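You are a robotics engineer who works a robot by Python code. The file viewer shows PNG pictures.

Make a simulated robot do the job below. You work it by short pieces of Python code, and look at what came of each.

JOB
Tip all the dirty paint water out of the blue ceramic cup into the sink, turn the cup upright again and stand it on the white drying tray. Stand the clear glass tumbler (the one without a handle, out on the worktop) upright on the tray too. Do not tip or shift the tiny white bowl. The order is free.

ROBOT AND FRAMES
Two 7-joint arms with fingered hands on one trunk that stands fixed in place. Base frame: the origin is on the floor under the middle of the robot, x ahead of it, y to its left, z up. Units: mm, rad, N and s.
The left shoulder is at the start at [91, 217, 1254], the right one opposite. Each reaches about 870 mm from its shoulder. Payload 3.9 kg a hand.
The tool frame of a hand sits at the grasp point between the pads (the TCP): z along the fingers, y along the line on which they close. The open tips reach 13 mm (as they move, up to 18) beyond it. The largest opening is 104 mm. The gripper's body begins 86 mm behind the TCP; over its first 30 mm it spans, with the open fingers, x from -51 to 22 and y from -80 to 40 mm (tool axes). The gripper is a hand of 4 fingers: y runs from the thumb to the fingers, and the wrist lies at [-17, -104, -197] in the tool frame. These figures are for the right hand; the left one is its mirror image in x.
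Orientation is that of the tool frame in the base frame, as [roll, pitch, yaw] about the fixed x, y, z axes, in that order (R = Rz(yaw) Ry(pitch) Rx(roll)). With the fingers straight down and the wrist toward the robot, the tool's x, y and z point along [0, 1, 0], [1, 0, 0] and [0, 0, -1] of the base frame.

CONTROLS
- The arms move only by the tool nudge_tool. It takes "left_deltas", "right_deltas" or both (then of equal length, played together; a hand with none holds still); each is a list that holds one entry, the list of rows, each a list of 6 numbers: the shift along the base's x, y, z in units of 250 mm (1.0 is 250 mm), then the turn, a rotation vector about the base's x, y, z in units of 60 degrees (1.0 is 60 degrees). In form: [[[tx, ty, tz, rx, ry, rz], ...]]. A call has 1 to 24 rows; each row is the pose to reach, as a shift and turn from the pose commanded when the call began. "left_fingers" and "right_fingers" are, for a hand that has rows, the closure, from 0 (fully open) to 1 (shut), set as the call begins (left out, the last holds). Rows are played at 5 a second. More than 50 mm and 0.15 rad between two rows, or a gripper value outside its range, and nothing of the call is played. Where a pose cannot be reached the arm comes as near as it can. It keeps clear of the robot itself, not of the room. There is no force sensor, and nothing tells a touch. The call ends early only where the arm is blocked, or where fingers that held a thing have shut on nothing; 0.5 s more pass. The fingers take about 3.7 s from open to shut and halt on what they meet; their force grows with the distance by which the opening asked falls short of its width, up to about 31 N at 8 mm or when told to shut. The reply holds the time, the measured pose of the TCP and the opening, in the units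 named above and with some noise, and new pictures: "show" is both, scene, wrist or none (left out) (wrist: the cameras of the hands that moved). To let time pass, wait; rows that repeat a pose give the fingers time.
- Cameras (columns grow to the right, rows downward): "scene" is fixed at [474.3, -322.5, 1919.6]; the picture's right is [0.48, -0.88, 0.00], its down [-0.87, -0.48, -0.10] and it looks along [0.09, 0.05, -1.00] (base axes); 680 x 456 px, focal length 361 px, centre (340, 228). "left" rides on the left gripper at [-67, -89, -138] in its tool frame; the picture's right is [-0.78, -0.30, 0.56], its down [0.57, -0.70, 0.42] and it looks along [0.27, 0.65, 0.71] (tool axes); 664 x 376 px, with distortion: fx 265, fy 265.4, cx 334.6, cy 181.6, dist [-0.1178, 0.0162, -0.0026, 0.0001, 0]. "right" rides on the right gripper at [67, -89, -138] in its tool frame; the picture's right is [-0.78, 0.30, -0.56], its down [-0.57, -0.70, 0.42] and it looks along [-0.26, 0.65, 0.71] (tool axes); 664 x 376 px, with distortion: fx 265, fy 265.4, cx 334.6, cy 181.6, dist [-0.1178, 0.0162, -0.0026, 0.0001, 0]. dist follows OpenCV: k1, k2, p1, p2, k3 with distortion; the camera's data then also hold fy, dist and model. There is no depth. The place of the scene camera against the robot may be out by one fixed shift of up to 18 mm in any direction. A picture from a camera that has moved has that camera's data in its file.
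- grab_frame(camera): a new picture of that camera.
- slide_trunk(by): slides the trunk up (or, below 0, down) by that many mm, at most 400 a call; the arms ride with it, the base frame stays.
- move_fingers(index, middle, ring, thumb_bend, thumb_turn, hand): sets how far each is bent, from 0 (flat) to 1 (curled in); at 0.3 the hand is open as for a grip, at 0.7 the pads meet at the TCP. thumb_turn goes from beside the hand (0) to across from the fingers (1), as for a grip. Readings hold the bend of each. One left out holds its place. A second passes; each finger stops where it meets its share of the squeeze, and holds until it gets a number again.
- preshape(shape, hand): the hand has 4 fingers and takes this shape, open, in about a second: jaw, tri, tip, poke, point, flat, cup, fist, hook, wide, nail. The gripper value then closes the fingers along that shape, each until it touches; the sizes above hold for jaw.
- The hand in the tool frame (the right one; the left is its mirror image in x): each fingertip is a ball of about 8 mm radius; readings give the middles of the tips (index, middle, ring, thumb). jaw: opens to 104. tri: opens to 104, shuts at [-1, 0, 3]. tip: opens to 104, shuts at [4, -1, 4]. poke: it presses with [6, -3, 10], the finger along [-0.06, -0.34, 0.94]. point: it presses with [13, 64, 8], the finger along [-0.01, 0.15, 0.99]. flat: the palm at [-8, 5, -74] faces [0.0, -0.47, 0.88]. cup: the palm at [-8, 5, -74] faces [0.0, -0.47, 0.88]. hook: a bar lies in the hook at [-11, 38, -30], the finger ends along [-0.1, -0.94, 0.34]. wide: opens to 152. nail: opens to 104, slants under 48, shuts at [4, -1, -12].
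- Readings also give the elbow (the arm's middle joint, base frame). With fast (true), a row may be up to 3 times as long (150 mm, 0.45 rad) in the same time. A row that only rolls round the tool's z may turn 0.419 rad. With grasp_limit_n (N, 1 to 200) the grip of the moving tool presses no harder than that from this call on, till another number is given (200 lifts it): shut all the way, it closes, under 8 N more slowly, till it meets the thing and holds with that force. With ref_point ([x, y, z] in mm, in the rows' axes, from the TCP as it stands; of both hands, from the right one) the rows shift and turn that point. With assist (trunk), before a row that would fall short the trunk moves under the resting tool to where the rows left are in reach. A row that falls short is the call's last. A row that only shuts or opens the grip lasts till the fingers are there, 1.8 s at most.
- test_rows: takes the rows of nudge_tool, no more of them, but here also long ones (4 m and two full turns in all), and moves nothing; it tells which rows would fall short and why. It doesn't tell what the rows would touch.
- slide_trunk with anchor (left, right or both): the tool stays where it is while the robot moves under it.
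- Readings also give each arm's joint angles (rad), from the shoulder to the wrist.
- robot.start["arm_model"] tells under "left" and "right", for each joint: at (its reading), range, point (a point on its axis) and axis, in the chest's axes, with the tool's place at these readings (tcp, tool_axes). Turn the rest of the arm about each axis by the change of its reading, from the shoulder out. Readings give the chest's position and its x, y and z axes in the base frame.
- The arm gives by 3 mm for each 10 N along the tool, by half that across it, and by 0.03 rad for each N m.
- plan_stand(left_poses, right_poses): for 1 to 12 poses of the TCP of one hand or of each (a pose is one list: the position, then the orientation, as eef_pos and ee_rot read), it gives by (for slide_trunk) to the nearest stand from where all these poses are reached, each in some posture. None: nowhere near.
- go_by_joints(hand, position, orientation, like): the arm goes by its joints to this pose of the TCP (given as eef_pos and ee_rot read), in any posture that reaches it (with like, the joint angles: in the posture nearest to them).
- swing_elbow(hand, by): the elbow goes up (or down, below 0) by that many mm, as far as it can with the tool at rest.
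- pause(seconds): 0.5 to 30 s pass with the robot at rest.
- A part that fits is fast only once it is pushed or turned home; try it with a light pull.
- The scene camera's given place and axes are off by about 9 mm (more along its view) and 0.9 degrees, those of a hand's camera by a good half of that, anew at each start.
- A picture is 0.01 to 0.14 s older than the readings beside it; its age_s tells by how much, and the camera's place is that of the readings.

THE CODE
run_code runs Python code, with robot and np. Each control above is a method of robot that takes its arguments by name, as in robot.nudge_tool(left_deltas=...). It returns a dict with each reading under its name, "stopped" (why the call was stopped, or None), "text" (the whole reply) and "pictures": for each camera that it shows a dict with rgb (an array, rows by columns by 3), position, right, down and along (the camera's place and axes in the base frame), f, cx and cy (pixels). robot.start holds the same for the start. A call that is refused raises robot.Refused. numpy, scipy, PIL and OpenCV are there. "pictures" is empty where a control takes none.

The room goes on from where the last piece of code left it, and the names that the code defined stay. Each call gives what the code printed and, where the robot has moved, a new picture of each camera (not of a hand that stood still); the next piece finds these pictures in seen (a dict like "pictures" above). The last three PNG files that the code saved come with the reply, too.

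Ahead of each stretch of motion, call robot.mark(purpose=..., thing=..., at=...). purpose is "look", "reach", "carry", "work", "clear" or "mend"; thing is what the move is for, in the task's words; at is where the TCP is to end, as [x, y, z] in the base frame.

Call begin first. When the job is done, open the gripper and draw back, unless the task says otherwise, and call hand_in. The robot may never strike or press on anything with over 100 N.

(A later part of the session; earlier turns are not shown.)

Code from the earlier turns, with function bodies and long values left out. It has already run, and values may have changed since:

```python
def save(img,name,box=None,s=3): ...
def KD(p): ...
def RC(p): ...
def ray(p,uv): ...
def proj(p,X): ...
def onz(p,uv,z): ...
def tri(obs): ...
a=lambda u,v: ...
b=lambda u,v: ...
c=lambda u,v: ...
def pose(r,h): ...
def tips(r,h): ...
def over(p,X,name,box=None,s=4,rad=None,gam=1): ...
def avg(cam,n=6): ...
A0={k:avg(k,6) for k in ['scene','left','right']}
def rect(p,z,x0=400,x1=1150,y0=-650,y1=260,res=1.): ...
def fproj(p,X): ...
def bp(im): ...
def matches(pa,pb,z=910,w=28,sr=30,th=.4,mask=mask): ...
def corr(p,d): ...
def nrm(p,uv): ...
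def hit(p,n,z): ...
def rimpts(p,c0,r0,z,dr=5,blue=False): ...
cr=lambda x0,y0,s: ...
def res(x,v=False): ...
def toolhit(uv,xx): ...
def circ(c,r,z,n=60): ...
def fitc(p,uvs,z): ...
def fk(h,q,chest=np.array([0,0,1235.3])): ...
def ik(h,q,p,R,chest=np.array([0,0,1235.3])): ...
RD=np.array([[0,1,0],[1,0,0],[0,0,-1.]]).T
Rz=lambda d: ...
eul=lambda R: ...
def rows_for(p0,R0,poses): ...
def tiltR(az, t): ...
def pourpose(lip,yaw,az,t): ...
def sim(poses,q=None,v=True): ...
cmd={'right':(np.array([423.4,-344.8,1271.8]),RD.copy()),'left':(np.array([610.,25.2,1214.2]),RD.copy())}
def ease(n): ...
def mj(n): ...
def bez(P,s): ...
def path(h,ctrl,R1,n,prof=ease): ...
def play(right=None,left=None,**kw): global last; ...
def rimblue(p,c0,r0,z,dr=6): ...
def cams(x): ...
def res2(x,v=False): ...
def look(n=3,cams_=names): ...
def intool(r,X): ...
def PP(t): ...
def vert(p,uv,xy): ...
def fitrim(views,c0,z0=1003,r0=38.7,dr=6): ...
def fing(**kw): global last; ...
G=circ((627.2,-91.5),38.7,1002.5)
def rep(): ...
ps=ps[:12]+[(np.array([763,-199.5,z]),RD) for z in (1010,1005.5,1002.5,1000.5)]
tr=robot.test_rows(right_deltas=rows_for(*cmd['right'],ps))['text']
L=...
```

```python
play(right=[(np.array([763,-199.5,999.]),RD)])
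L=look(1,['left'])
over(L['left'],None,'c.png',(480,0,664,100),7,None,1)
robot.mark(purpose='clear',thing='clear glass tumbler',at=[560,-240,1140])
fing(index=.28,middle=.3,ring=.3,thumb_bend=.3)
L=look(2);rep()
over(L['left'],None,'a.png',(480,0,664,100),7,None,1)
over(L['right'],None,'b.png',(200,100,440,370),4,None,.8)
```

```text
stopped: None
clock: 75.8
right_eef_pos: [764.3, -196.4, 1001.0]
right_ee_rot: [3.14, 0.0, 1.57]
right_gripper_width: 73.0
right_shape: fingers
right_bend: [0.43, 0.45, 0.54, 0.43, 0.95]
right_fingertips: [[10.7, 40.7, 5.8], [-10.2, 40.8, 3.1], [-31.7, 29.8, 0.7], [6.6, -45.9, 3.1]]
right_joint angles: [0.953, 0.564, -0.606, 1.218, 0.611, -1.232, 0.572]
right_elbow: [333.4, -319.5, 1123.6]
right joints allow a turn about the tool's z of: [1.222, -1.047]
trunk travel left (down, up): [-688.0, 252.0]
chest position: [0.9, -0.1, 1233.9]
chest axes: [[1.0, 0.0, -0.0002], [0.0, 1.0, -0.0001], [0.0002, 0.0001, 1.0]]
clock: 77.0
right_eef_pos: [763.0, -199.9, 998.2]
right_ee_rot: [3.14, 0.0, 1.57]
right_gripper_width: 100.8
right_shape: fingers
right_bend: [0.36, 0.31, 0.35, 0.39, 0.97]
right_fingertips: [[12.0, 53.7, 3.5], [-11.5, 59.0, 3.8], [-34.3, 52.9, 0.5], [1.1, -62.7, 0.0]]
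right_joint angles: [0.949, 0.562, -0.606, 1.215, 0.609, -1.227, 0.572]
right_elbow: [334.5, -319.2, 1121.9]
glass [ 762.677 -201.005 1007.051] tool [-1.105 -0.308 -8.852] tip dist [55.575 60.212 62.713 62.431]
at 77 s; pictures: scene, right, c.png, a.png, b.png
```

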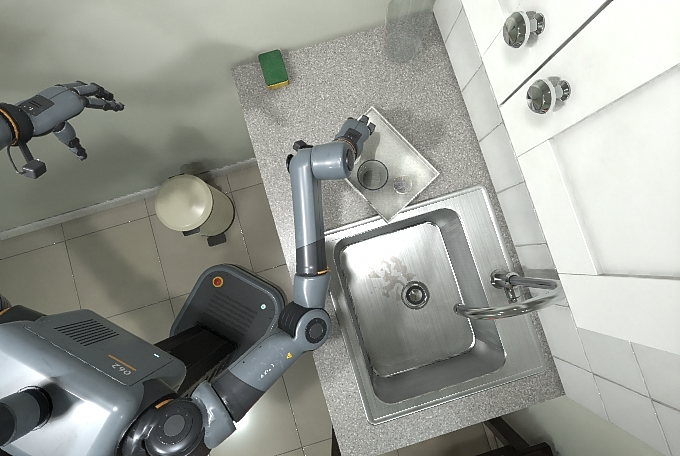

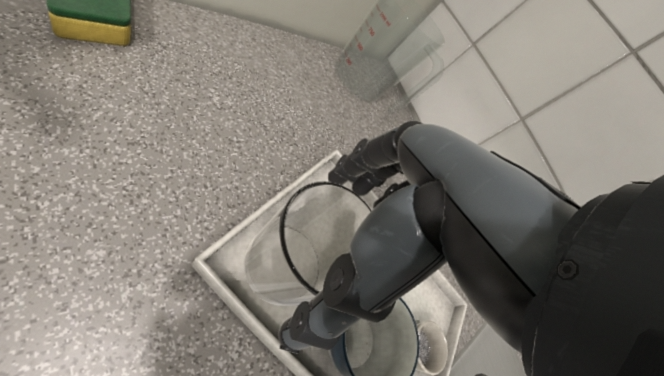

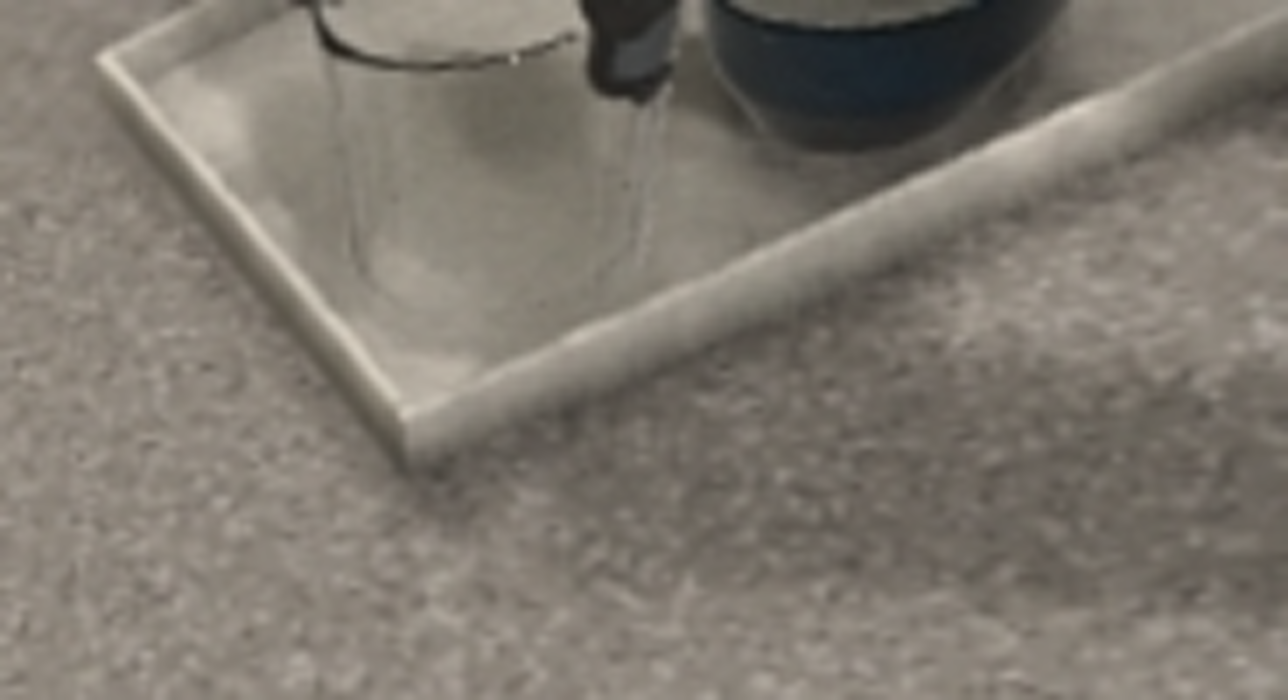

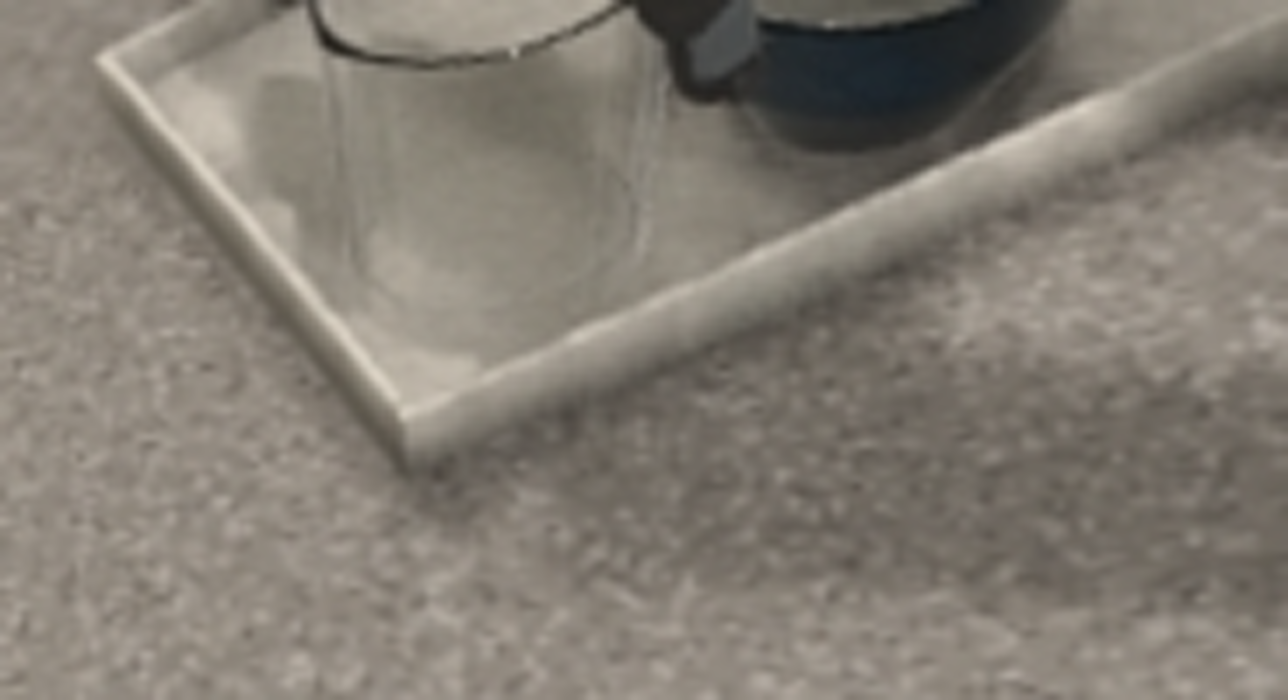

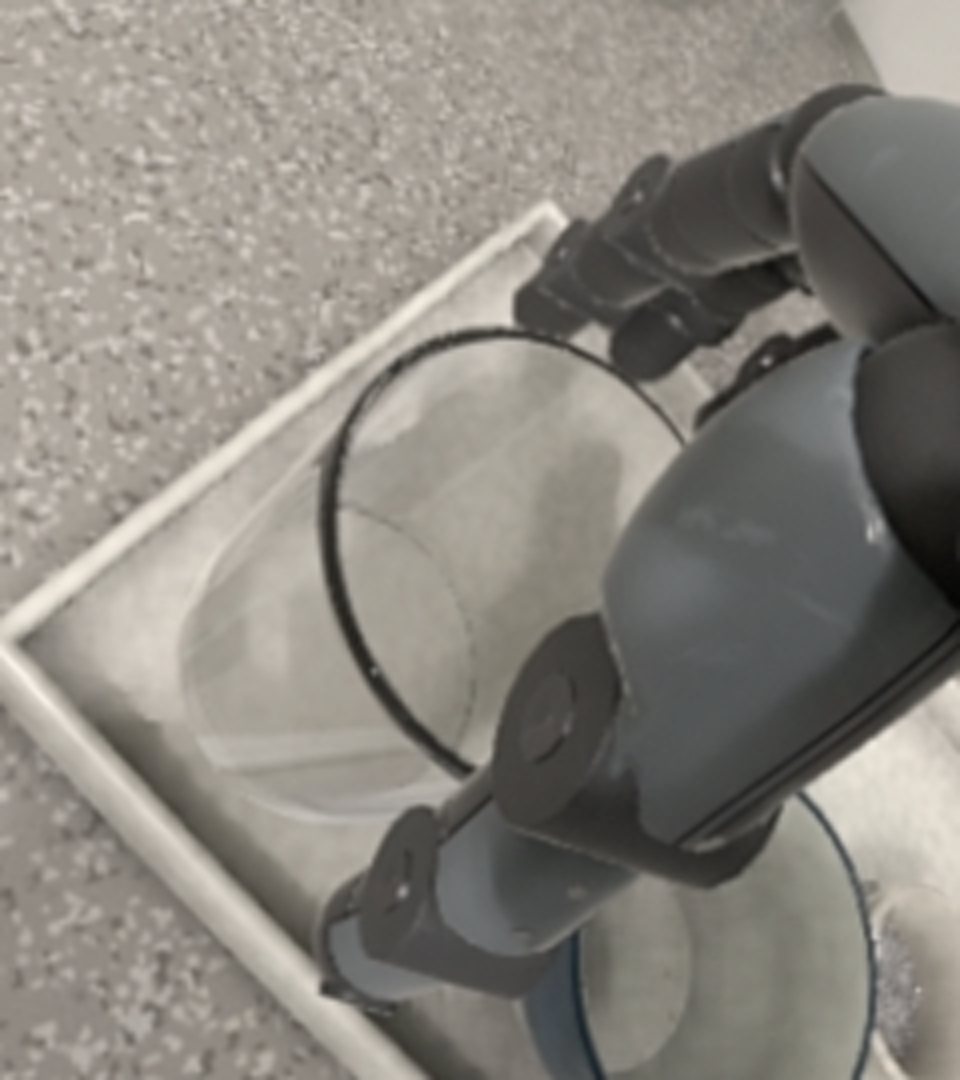

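```python
ps=path('right',[(763,-199.5,1040),(763,-199.5,1070),(763,-199.5,1100),(560,-240,1140)],RD,13)
print(np.array([p_ for p_,_ in ps]).round())
tr=robot.test_rows(right_deltas=rows_for(*cmd['right'],ps))['text'];print(tr)
if tr.startswith('every'):
    play(right=ps,right_fingers=0.0)
    L=look(4)
    print('glass',fitrim([L['scene'],L['left']],(762.5,-201),1007))
    box=(290,90,520,330)
    im=np.hstack([A0['scene']['rgb'][box[1]:box[3],box[0]:box[2]],L['scene']['rgb'][box[1]:box[3],box[0]:box[2]]]);save(im,'a.png',None,3.5)
    over(L['scene'],circ((750.5,-374.5),25,946),'c.png',(305,95,450,230),8)
```

```text
[[ 763. -200. 1003.]
 [ 763. -200. 1015.]
 [ 762. -200. 1035.]
 [ 757. -201. 1059.]
 [ 738. -205. 1082.]
 [ 710. -210. 1098.]
 [ 678. -216. 1111.]
 [ 647. -223. 1120.]
 [ 619. -228. 1127.]
 [ 594. -233. 1133.]
 [ 576. -237. 1137.]
 [ 564. -239. 1139.]
 [ 560. -240. 1140.]]
every row is in reach
right fingertips at the last pose, as now bent (base frame): [[613.0, -228.0, 1136.0], [619.0, -251.0, 1136.0], [613.0, -274.0, 1139.0], [497.0, -239.0, 1140.0]]
stopped: None
clock: 80.7
right_eef_pos: [560.0, -240.9, 1139.8]
right_ee_rot: [3.14, 0.0, 1.57]
right_gripper_width: 100.5
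right_shape: jaw
right_bend: [0.32, 0.3, 0.3, 0.3, 0.98]
right_fingertips: [[12.3, 57.6, 1.2], [-11.5, 60.6, 3.4], [-35.4, 60.2, 0.7], [-0.5, -60.1, 0.6]]
right_joint angles: [0.606, 0.881, -0.195, 2.182, 0.806, -1.798, 0.742]
right_elbow: [246.3, -426.1, 1109.1]
right joints allow a turn about the tool's z of: [2.618, -3.665]
trunk travel left (down, up): [-688.0, 252.0]
chest position: [0.8, -0.2, 1234.6]
chest axes: [[1.0, 0.0, -0.0002], [0.0, 1.0, 0.0], [0.0002, 0.0, 1.0]]
glass (array([ 760.665, -199.678, 1008.572]), np.float64(0.3320811470989987))
at 81 s; pictures: scene, right, a.png, c.png
```

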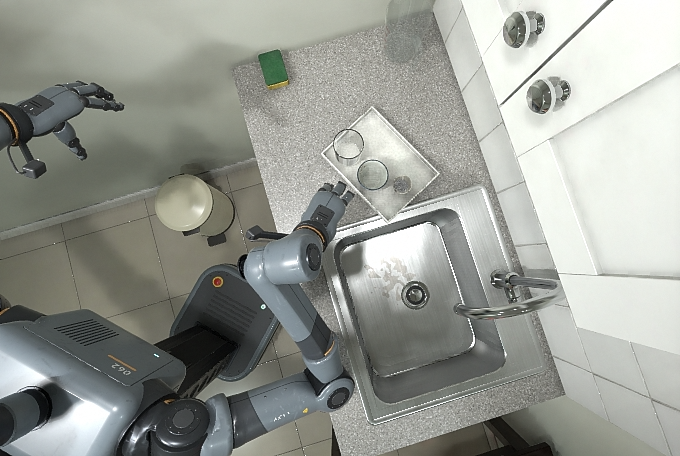

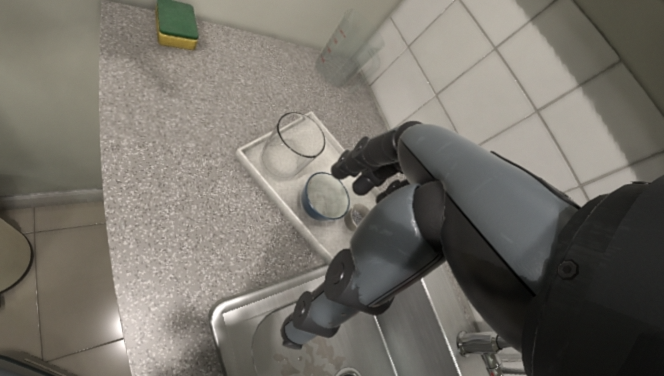

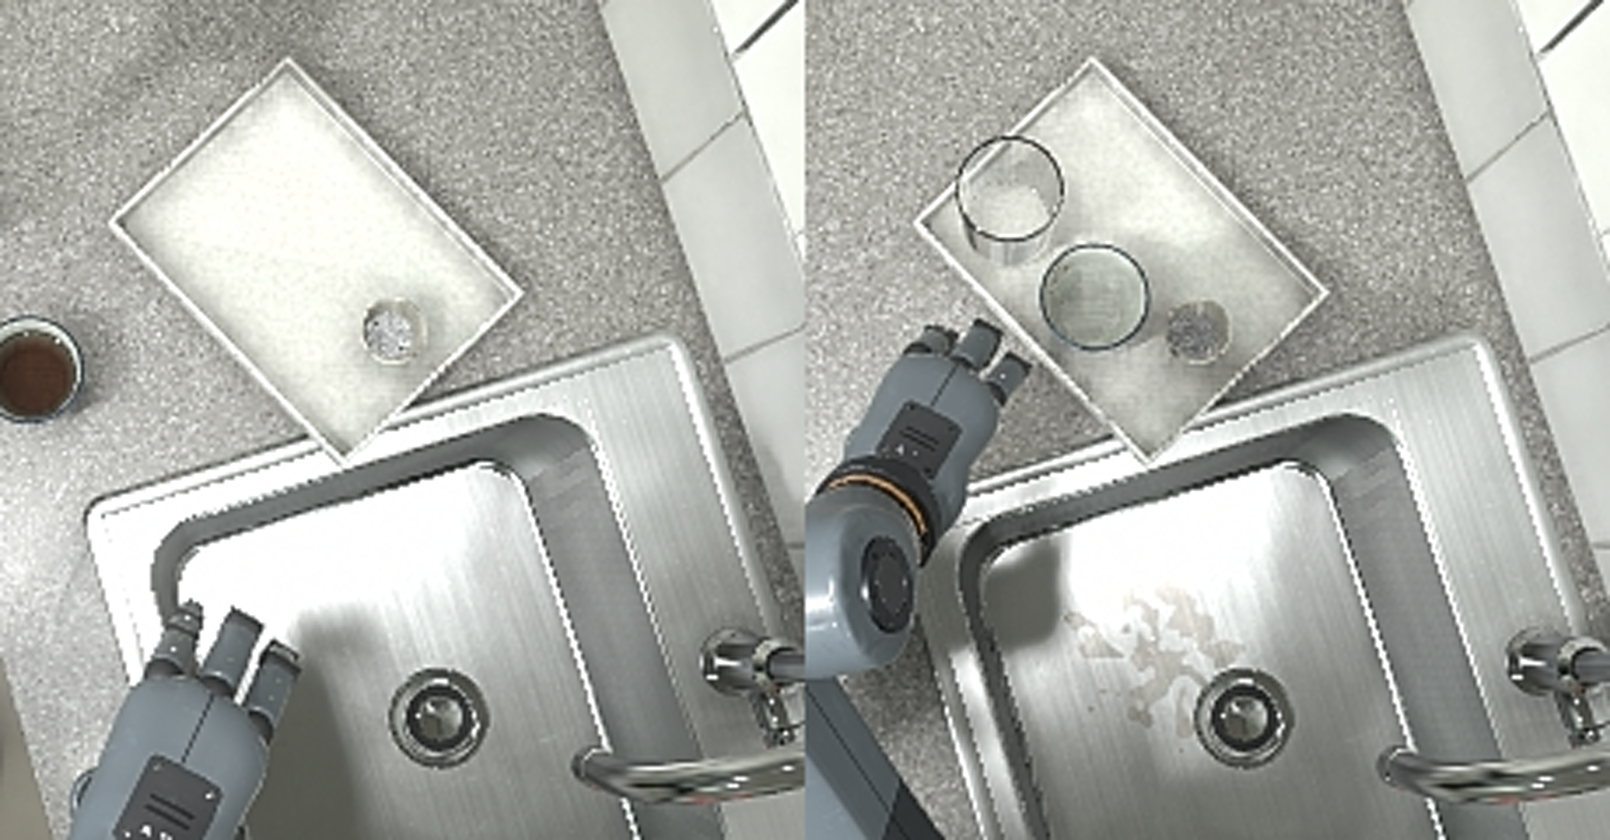

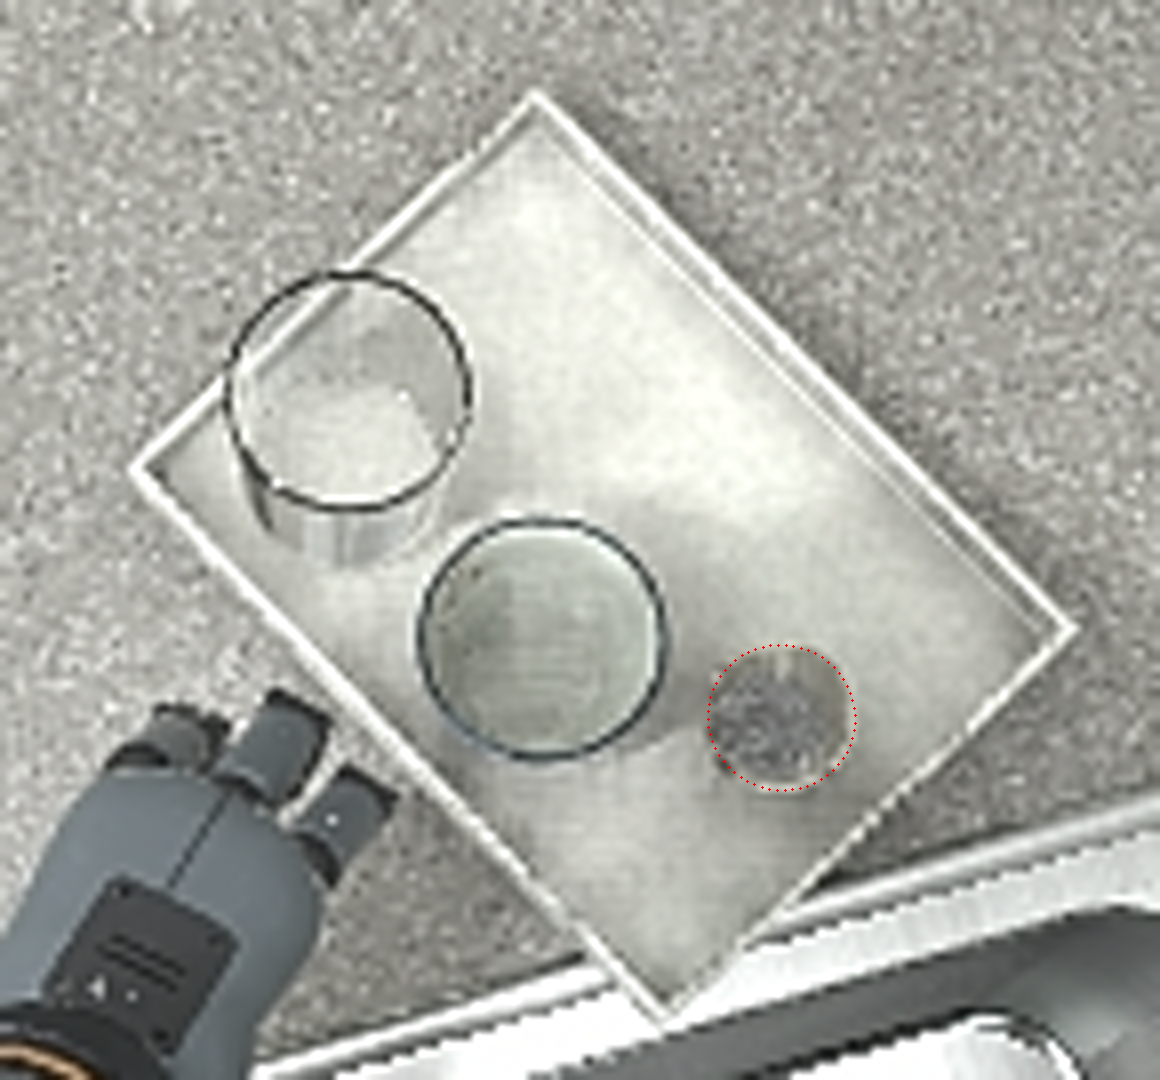

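Request:
hand_in()

```text
Handed in.
```

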